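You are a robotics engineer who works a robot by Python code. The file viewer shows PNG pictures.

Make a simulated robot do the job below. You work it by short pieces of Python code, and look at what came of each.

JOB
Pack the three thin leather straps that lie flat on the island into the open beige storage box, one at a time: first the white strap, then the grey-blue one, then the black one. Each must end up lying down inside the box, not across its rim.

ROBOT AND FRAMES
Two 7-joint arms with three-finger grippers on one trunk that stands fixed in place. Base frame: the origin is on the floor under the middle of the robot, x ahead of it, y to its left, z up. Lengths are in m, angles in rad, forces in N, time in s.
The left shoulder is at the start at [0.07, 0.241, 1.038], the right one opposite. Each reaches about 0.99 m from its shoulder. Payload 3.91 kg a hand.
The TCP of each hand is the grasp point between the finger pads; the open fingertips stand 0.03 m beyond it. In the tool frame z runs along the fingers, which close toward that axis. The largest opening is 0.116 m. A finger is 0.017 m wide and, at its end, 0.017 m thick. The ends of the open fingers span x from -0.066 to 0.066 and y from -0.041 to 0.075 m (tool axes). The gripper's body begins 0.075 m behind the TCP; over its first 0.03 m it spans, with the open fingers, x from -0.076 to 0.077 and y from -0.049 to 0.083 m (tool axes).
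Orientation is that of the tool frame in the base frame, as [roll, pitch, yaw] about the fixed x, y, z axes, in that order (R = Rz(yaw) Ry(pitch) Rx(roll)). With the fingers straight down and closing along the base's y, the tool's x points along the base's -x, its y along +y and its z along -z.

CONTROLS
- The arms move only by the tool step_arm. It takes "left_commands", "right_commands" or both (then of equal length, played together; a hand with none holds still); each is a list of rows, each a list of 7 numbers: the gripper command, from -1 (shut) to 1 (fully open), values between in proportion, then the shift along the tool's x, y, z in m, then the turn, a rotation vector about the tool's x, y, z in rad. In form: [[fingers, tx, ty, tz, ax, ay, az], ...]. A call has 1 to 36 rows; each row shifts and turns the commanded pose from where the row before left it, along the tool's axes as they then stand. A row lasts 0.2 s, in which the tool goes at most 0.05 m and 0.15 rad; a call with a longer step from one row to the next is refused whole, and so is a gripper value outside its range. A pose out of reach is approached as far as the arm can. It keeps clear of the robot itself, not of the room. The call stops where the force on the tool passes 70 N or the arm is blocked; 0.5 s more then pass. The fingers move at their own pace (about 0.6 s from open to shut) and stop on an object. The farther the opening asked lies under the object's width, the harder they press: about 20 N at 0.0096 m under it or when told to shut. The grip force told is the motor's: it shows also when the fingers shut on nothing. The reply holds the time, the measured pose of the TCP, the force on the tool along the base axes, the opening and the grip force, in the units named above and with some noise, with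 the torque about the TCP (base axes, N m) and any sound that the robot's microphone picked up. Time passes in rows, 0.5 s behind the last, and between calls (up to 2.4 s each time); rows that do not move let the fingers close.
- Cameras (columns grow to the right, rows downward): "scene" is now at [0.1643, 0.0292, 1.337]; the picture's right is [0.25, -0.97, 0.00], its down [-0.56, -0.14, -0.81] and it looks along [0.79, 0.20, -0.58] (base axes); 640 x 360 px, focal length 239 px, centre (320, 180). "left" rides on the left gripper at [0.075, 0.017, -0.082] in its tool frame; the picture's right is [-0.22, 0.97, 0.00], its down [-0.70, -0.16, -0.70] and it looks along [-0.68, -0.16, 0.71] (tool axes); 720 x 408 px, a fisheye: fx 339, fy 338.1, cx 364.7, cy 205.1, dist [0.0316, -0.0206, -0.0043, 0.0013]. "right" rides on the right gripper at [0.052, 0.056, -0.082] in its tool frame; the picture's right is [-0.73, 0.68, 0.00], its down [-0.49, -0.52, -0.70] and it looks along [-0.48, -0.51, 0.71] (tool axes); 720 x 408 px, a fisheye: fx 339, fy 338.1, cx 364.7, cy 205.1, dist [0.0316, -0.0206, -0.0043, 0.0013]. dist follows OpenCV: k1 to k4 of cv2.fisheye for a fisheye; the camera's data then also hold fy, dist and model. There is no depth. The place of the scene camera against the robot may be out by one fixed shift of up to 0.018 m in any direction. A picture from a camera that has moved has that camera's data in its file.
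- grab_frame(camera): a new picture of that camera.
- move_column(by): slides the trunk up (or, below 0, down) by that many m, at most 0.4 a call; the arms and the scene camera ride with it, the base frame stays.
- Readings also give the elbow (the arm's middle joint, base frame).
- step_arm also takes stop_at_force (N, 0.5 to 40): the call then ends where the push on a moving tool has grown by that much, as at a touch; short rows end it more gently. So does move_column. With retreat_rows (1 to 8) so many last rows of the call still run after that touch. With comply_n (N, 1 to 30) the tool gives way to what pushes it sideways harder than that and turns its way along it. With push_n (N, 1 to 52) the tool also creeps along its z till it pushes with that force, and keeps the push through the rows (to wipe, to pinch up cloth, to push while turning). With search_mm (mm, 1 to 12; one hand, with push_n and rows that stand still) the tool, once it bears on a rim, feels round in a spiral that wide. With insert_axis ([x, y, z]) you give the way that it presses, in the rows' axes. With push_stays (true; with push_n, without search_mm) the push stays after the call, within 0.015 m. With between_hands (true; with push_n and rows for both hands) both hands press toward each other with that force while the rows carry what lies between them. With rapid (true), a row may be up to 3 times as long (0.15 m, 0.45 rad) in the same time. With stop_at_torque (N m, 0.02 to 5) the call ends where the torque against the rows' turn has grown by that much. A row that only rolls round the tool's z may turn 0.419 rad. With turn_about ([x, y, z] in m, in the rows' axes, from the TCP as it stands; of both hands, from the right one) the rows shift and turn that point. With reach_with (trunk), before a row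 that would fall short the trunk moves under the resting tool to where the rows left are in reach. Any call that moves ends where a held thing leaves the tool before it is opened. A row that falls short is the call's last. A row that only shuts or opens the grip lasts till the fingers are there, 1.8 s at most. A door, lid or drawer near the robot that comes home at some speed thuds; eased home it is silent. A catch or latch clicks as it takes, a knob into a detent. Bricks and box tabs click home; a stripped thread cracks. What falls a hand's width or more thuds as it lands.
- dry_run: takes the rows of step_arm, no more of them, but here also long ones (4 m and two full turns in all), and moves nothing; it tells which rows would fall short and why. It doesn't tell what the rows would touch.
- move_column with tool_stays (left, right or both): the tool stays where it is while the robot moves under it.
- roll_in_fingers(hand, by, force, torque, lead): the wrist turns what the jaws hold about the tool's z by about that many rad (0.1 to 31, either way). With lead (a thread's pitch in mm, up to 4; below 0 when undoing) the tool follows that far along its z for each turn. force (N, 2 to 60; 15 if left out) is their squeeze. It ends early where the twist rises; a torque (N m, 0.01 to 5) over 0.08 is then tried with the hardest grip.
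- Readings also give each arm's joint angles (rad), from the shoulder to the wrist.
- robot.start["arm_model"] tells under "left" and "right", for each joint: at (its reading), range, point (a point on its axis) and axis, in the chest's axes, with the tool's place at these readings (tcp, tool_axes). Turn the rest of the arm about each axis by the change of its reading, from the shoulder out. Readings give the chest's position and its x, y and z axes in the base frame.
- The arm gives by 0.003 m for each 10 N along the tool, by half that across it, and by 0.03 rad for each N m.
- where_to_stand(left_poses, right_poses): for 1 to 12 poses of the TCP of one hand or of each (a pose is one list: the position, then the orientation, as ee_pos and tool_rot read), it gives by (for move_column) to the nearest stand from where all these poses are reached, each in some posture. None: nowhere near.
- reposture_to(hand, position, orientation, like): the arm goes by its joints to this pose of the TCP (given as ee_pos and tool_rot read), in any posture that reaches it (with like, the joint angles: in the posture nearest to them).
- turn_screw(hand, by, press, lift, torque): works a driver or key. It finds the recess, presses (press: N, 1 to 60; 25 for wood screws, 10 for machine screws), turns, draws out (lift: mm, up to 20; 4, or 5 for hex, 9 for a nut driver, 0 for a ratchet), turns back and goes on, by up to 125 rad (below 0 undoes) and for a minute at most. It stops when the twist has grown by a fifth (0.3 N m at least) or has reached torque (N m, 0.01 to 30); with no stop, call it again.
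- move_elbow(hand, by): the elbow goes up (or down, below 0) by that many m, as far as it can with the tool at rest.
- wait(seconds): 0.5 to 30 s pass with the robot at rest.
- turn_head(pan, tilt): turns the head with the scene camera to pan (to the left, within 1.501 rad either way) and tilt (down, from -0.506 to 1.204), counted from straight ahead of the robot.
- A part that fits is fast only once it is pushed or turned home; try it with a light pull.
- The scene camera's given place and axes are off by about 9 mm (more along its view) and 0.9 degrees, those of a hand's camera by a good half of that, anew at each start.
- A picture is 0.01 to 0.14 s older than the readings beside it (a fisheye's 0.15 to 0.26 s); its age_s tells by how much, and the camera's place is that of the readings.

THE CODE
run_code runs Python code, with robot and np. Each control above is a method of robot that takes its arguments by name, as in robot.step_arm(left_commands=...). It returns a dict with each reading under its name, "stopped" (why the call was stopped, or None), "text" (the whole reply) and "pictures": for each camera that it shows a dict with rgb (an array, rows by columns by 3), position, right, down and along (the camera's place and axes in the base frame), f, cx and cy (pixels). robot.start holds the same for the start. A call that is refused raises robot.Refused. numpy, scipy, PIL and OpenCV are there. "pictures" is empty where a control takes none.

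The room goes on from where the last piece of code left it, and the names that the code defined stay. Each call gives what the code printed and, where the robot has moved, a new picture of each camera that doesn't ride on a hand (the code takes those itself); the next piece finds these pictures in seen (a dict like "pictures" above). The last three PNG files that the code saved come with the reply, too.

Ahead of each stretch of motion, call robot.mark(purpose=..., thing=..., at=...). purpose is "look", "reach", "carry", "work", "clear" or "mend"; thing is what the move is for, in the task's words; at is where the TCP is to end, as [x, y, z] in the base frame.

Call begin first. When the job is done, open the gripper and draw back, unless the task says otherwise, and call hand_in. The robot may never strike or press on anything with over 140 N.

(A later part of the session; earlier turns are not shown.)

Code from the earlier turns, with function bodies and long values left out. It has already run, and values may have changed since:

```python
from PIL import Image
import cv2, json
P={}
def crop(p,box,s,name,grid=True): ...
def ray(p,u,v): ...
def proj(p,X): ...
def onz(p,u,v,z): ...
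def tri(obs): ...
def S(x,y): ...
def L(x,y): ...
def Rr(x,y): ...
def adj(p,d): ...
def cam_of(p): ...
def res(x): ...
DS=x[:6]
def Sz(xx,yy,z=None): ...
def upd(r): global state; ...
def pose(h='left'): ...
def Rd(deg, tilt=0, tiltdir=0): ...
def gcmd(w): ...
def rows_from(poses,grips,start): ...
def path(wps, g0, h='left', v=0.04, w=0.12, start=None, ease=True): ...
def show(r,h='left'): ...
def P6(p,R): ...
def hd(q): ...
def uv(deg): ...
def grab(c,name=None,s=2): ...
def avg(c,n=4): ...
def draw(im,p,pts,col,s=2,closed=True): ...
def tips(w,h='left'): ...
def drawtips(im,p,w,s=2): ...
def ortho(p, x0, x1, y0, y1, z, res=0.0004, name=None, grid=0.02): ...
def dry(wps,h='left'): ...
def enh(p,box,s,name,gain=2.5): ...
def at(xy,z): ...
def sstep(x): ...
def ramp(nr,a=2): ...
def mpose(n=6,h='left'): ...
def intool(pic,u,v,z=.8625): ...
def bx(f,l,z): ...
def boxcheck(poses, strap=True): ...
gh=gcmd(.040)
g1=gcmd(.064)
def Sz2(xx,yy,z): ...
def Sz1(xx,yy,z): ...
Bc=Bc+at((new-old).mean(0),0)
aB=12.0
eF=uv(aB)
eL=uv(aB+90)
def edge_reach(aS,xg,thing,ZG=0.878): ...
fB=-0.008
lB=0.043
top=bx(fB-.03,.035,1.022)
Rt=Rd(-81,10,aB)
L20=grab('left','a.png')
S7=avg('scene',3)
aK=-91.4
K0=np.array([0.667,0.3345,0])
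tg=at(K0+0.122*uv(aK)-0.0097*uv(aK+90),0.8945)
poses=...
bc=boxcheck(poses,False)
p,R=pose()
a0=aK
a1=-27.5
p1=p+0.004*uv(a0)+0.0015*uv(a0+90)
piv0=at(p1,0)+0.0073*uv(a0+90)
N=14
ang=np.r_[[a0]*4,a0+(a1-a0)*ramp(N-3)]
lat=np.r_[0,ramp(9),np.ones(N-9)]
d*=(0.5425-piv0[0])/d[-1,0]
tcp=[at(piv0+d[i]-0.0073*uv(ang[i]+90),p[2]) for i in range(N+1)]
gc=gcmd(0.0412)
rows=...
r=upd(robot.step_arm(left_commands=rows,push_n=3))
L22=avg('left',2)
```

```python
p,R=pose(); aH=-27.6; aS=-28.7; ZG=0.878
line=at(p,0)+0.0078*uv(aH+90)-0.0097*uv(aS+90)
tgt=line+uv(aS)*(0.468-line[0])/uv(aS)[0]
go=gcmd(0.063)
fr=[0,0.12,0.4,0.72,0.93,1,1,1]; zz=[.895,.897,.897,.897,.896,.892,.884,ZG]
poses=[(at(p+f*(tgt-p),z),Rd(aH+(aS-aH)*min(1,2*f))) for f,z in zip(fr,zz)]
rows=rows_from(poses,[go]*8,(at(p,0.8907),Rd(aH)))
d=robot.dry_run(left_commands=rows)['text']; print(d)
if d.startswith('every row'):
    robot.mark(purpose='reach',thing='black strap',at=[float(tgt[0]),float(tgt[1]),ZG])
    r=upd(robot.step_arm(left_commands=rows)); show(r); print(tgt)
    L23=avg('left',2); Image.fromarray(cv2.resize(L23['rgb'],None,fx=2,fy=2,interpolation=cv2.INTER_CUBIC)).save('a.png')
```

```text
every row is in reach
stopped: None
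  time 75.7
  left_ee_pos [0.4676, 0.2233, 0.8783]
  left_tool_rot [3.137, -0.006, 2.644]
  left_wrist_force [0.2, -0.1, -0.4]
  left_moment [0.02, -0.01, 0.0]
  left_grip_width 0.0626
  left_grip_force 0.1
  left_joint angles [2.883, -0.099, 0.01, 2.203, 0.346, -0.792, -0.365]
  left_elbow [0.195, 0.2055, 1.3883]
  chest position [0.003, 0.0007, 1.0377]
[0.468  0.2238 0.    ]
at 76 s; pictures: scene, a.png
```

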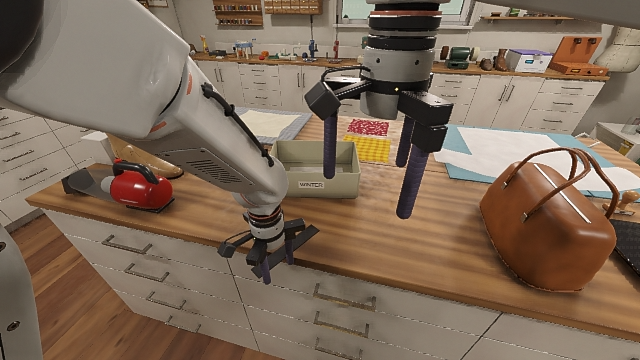

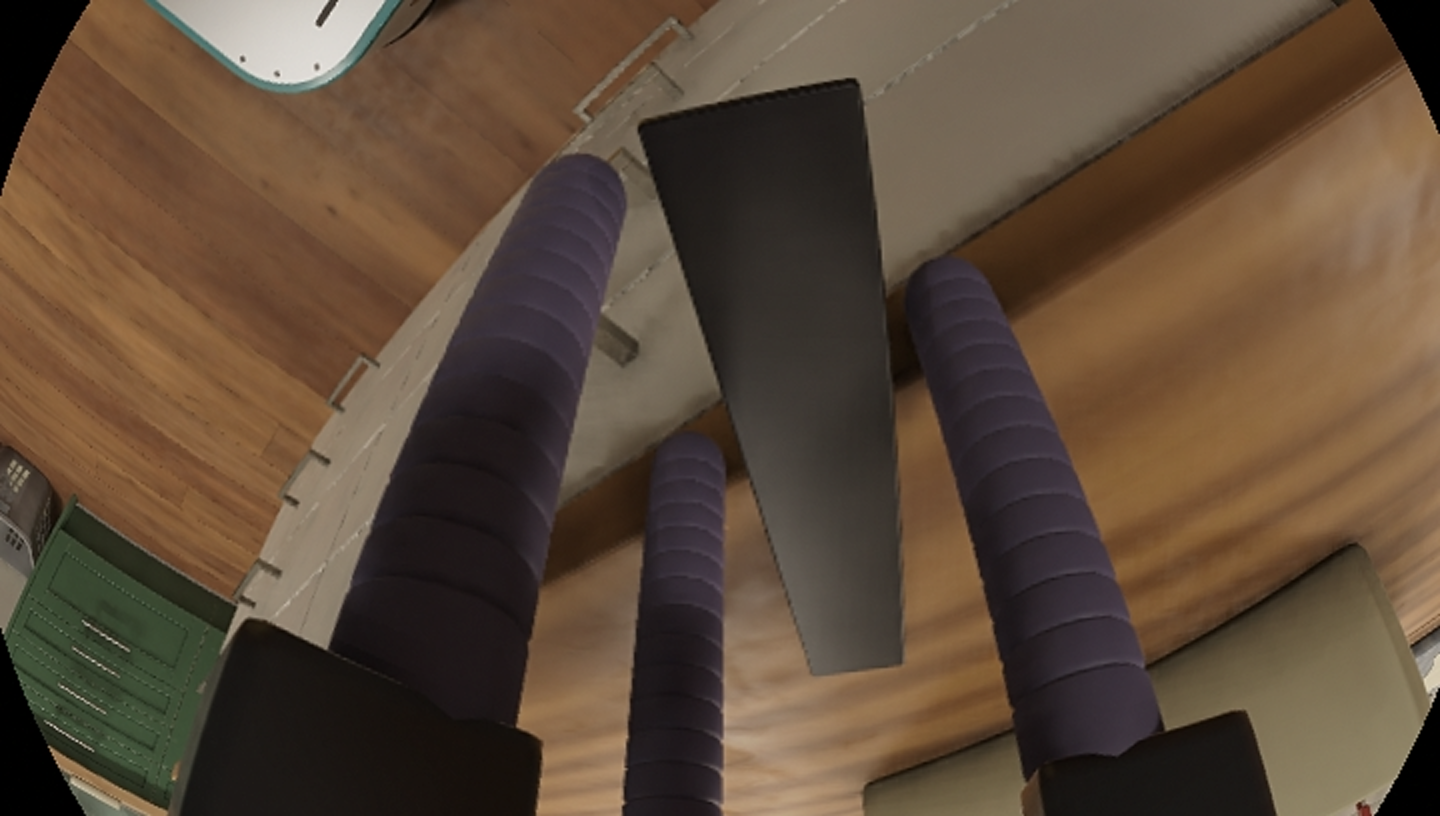

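```python
p,R=pose()
r=upd(robot.step_arm(left_commands=[[gcmd(.052),0,0.001,0,0,0,0],[gh,0,0,0,0,0,0]])); show(r)
q=np.array([onz(L20,a/2-.25,b/2-.25,.866) for a,b in((697,0),(820,400),(883,378),(803,0))]); print(((q-Bc)@eF).round(3),((q-Bc)@eL).round(3))
p,R=pose()
RB=Rd(aB-90,5,aB); fB=-0.045; lB=0.043
wps=[(at(p,.905),R,gh),(p+[0.03,0.004,0.085],Rd(-34,1,aB),gh),([.63,.245,1.022],Rd(-60,5,aB),gh),(bx(fB-.02,lB,1.022),Rd(-77,8,aB),gh),(bx(fB,lB,.975),Rd(aB-90,6,aB),gh),(bx(fB,lB,.93),RB,gh),(bx(fB,lB,.905),RB,gh)]
rows,poses=path(wps,gh,v=0.036,w=0.1)
fin=(bx(fB,lB,.899),RB)
rows+=rows_from([fin],[gh],poses[-1])
bc=boxcheck(poses+[fin]); print(bc); d=robot.dry_run(left_commands=rows)['text']; print(d)
if d.startswith('every row') and min(bc[:-2])>0.015 and min(bc)>0.007 and 0.046<r['left_grip_width']<0.053:
    robot.mark(purpose='carry',thing='black strap',at=list(map(float,fin[0])))
    r=upd(robot.step_arm(left_commands=rows)); show(r); print(fin[0])
L24=grab('left','a.png'); S8=avg('scene',2); crop(S8,(195,100,375,245),7,'b.png')
```

```text
stopped: None
  time 76.9
  left_ee_pos [0.4689, 0.2239, 0.8786]
  left_tool_rot [3.137, -0.004, 2.644]
  left_wrist_force [-0.5, 0.3, 3.4]
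  left_moment [-0.04, -0.12, -0.02]
  left_grip_width 0.0498
  left_grip_force 19.3
  left_joint angles [2.883, -0.098, 0.007, 2.201, 0.344, -0.794, -0.367]
  left_elbow [0.1958, 0.2058, 1.3847]
  chest position [0.0027, 0.0006, 1.0378]
[-0.012 -0.009  0.024  0.023] [ 0.076 -0.12  -0.12   0.065]
[0.117, 0.115, 0.104, 0.088, 0.076, 0.069, 0.064, 0.059, 0.053, 0.036, 0.036, 0.029, 0.035, 0.021, 0.021, 0.021, 0.015, 0.009]
every row is in reach
stopped: None
  time 84.6
  left_ee_pos [0.7887, 0.2571, 0.8993]
  left_tool_rot [3.051, -0.003, 1.774]
  left_wrist_force [0.3, 0.2, 0.6]
  left_moment [0.01, -0.03, -0.01]
  left_grip_width 0.0494
  left_grip_force 18.9
  left_joint angles [1.976, 0.45, 0.974, 0.995, -0.604, -1.641, -0.466]
  left_elbow [0.3958, 0.3797, 1.1578]
  chest position [0.0046, 0.0006, 1.0389]
[0.7878 0.2606 0.899 ]
at 85 s; pictures: scene, a.png, b.png
```

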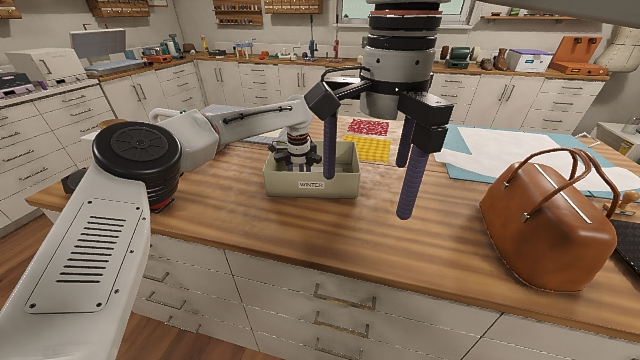

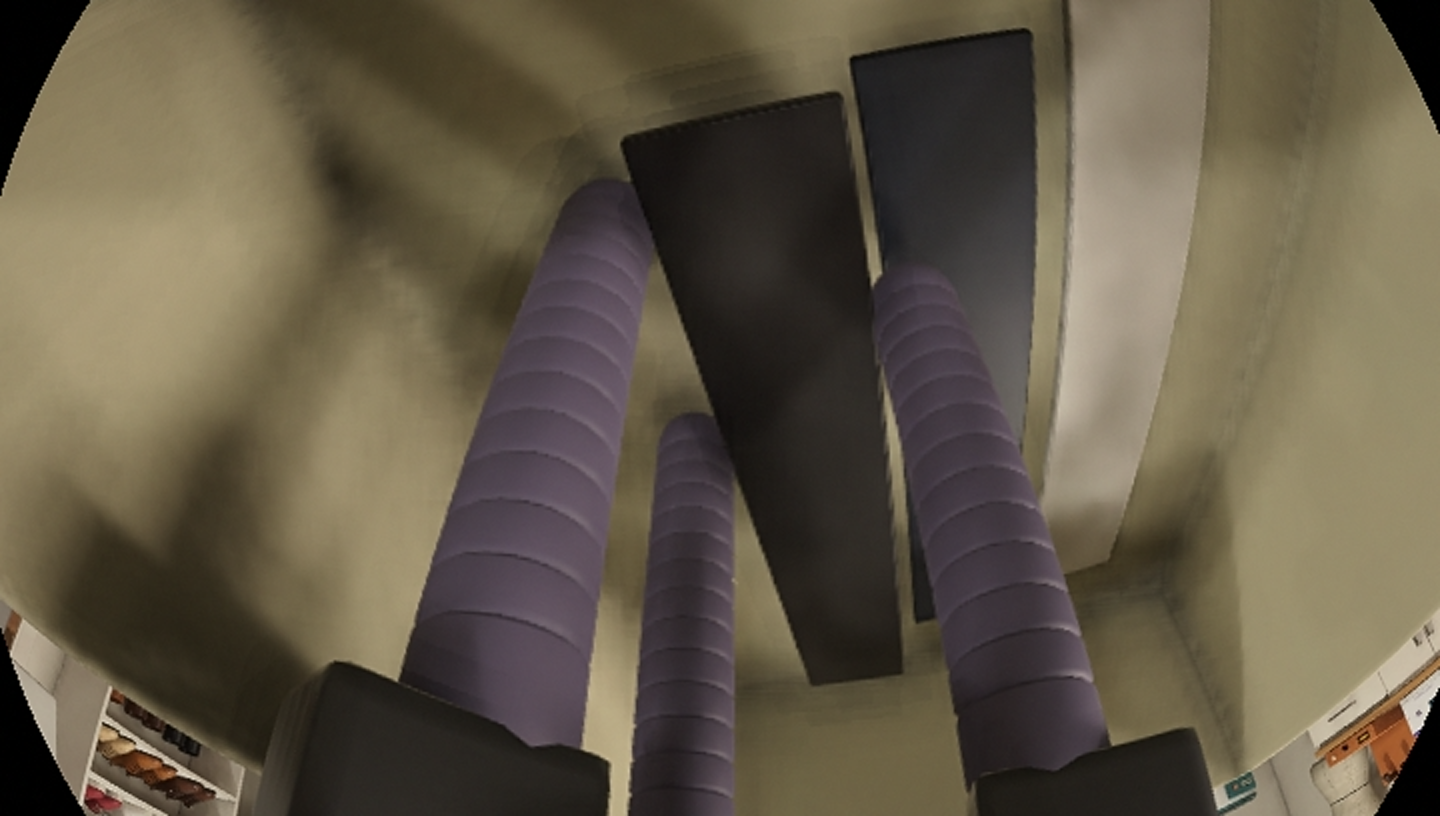

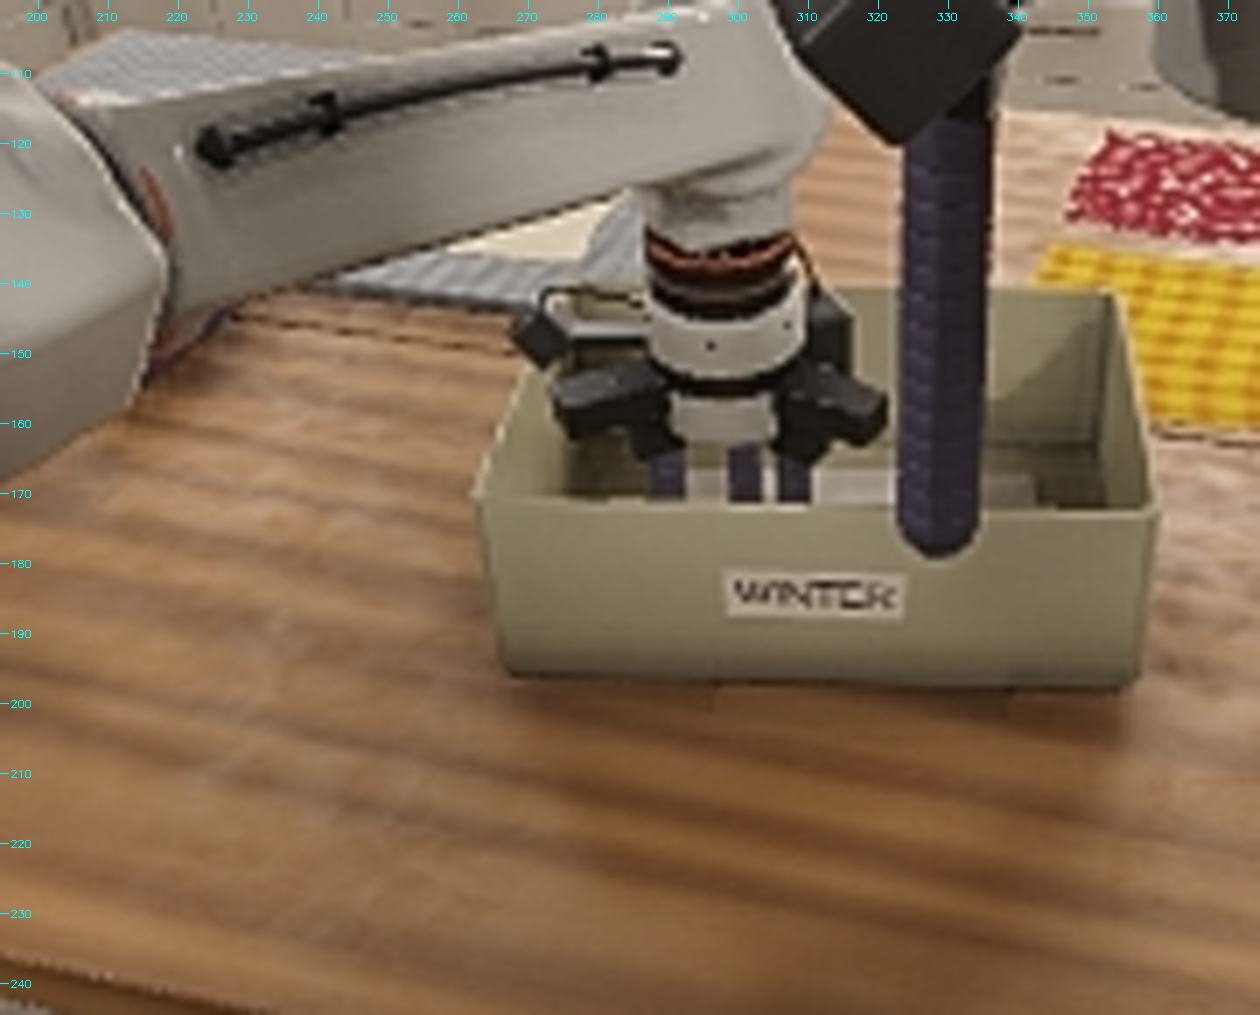

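```python
p,R=pose()
endp=np.array([0.70,0.36,1.12]); Re=Rd(-55,12,aB)
rows,poses=path([(at(p,.96),Rd(aB-90,7,aB),g1),(bx(fB-.008,lB+.008,1.025),Rd(-75,11,aB),g1),(endp,Re,1.0)],g1,v=0.04,w=0.12,start=(p,R))
rows=[[g1,0,0,0,0,0,0]]*2+rows
bc=boxcheck(poses,False); print(bc); d=robot.dry_run(left_commands=rows)['text']; print(d)
if d.startswith('every row'):
    robot.mark(purpose='clear',thing='black strap',at=list(map(float,endp)))
    r=upd(robot.step_arm(left_commands=rows)); show(r)
    L25=avg('left',2); Image.fromarray(cv2.resize(L25['rgb'],None,fx=2,fy=2,interpolation=cv2.INTER_CUBIC)).save('a.png')
    S9=avg('scene',2)
    Image.fromarray(np.vstack([cv2.resize(P['scene']['rgb'],None,fx=1.8,fy=1.8),cv2.resize(S9['rgb'],None,fx=1.8,fy=1.8)])).save('b.png')
    ortho(L25,.66,1.0,.02,.44,.866,res=0.0004,name='c.png')
```

```text
[0.026, 0.032, 0.035, 0.044, 0.065, 0.087, 0.106, 0.121, 0.128]
every row is in reach
stopped: None
  time 87.5
  left_ee_pos [0.7012, 0.3648, 1.1179]
  left_tool_rot [2.954, 0.087, 2.179]
  left_wrist_force [-0.2, -0.6, 0.8]
  left_moment [0.0, -0.03, -0.02]
  left_grip_width 0.116
  left_grip_force 0.0
  left_joint angles [2.447, 0.677, 0.855, 1.197, -0.443, -1.885, -0.031]
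  left_elbow [0.2801, 0.4529, 1.2568]
  chest position [0.004, 0.0015, 1.038]
at 87 s; pictures: scene, a.png, b.png, c.png
```

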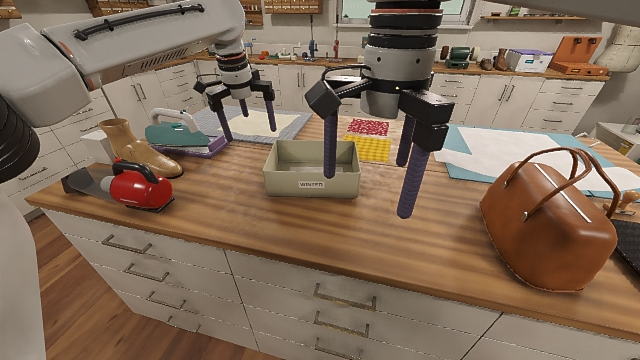

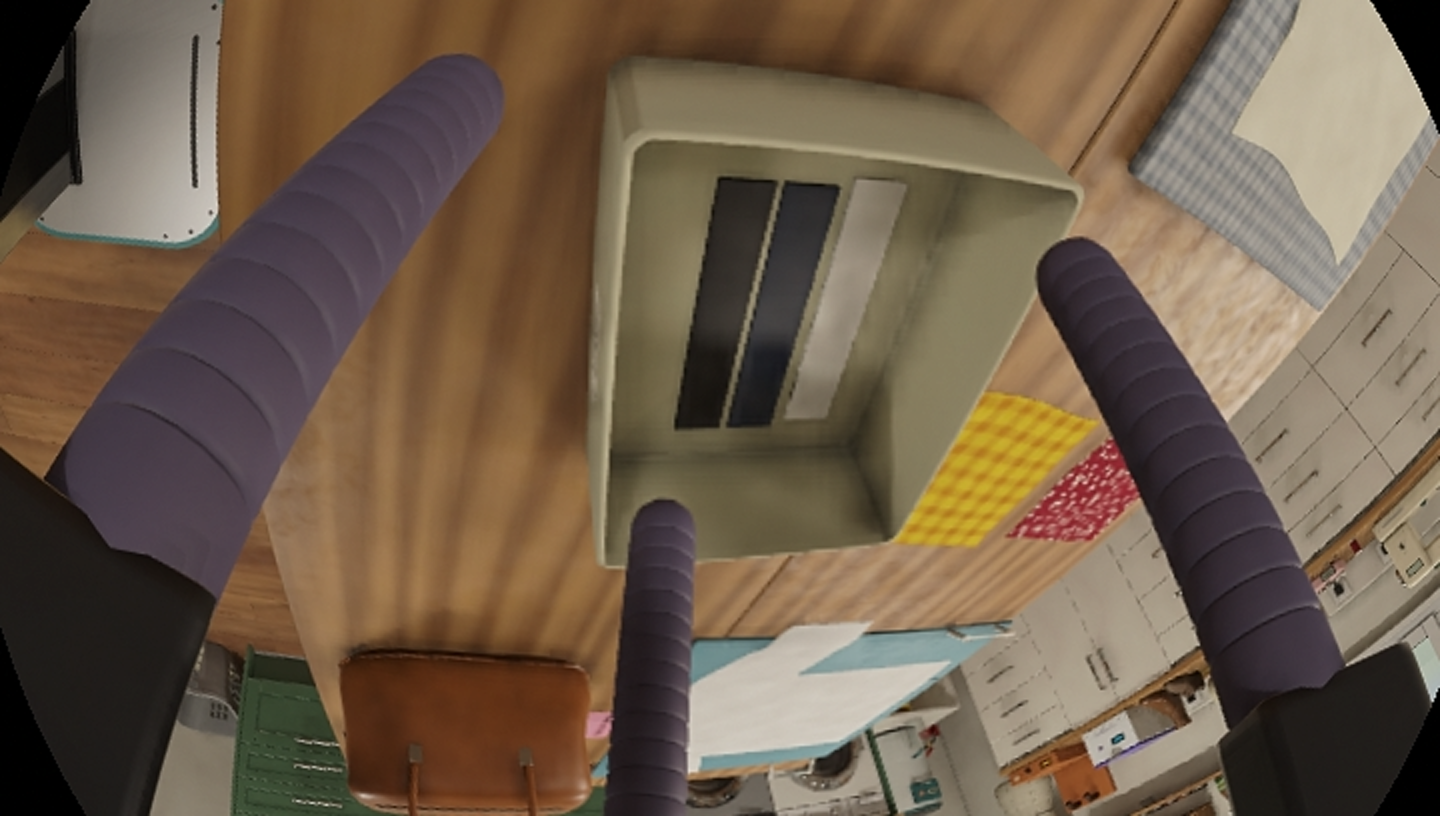

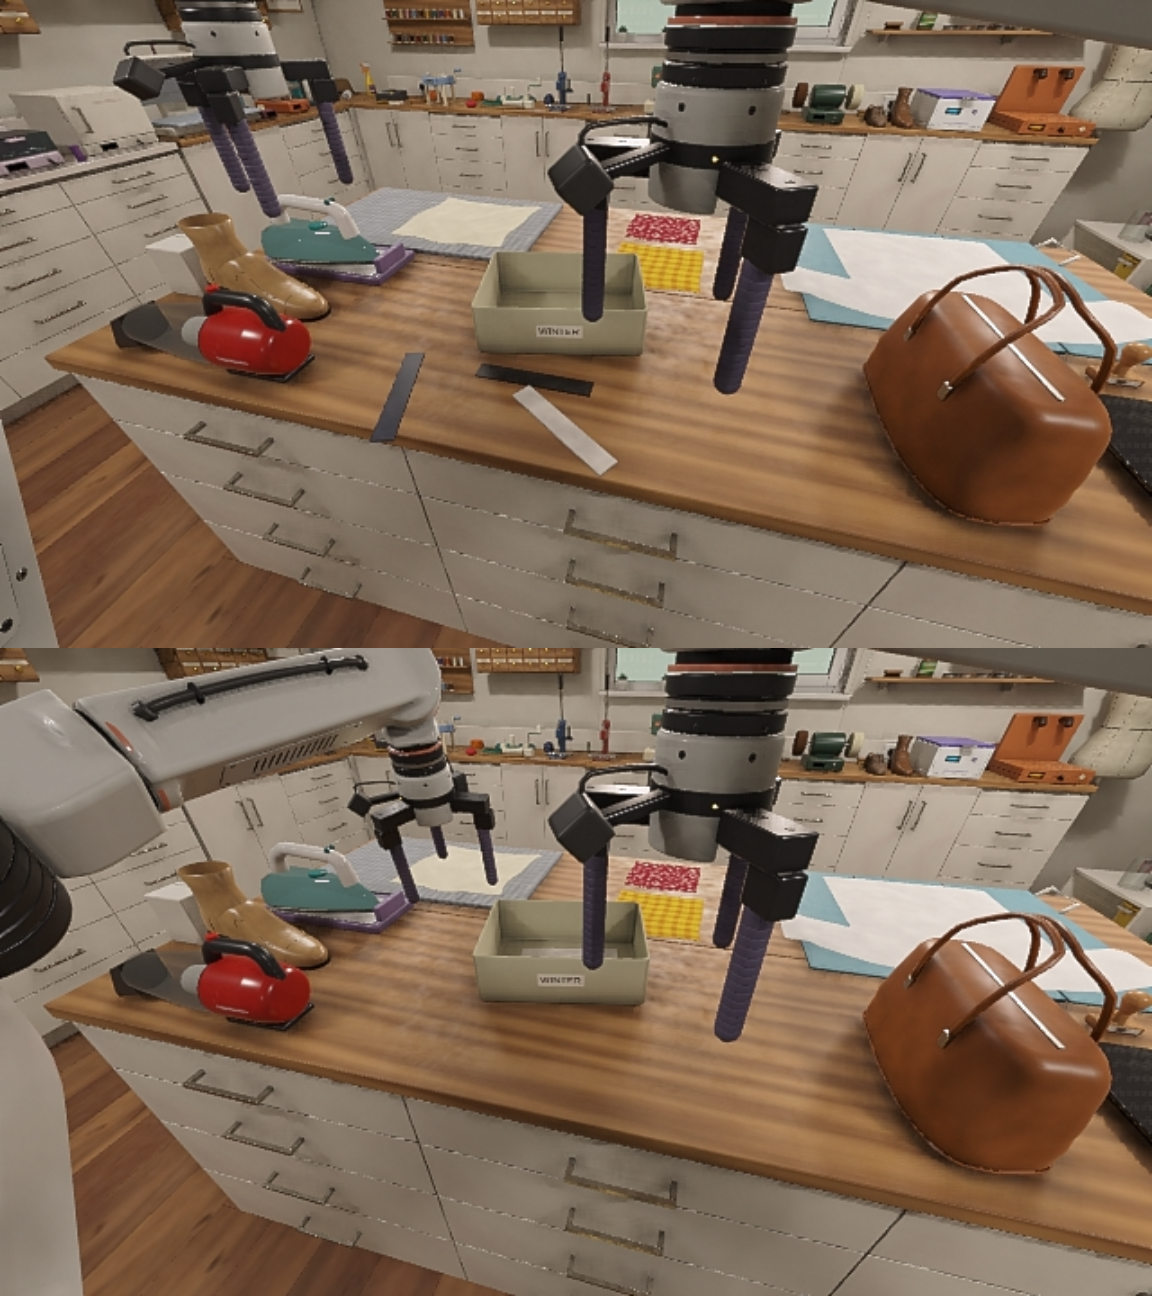

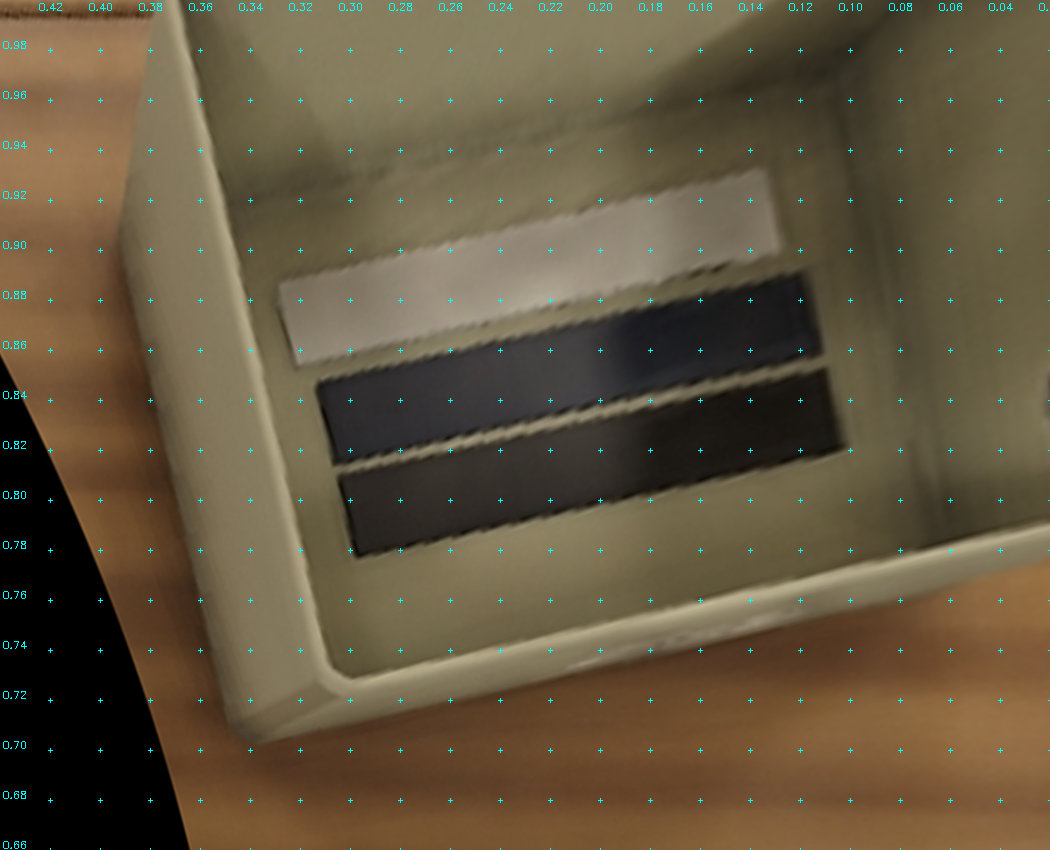

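Request:
hand_in()

```text
Handed in.
```

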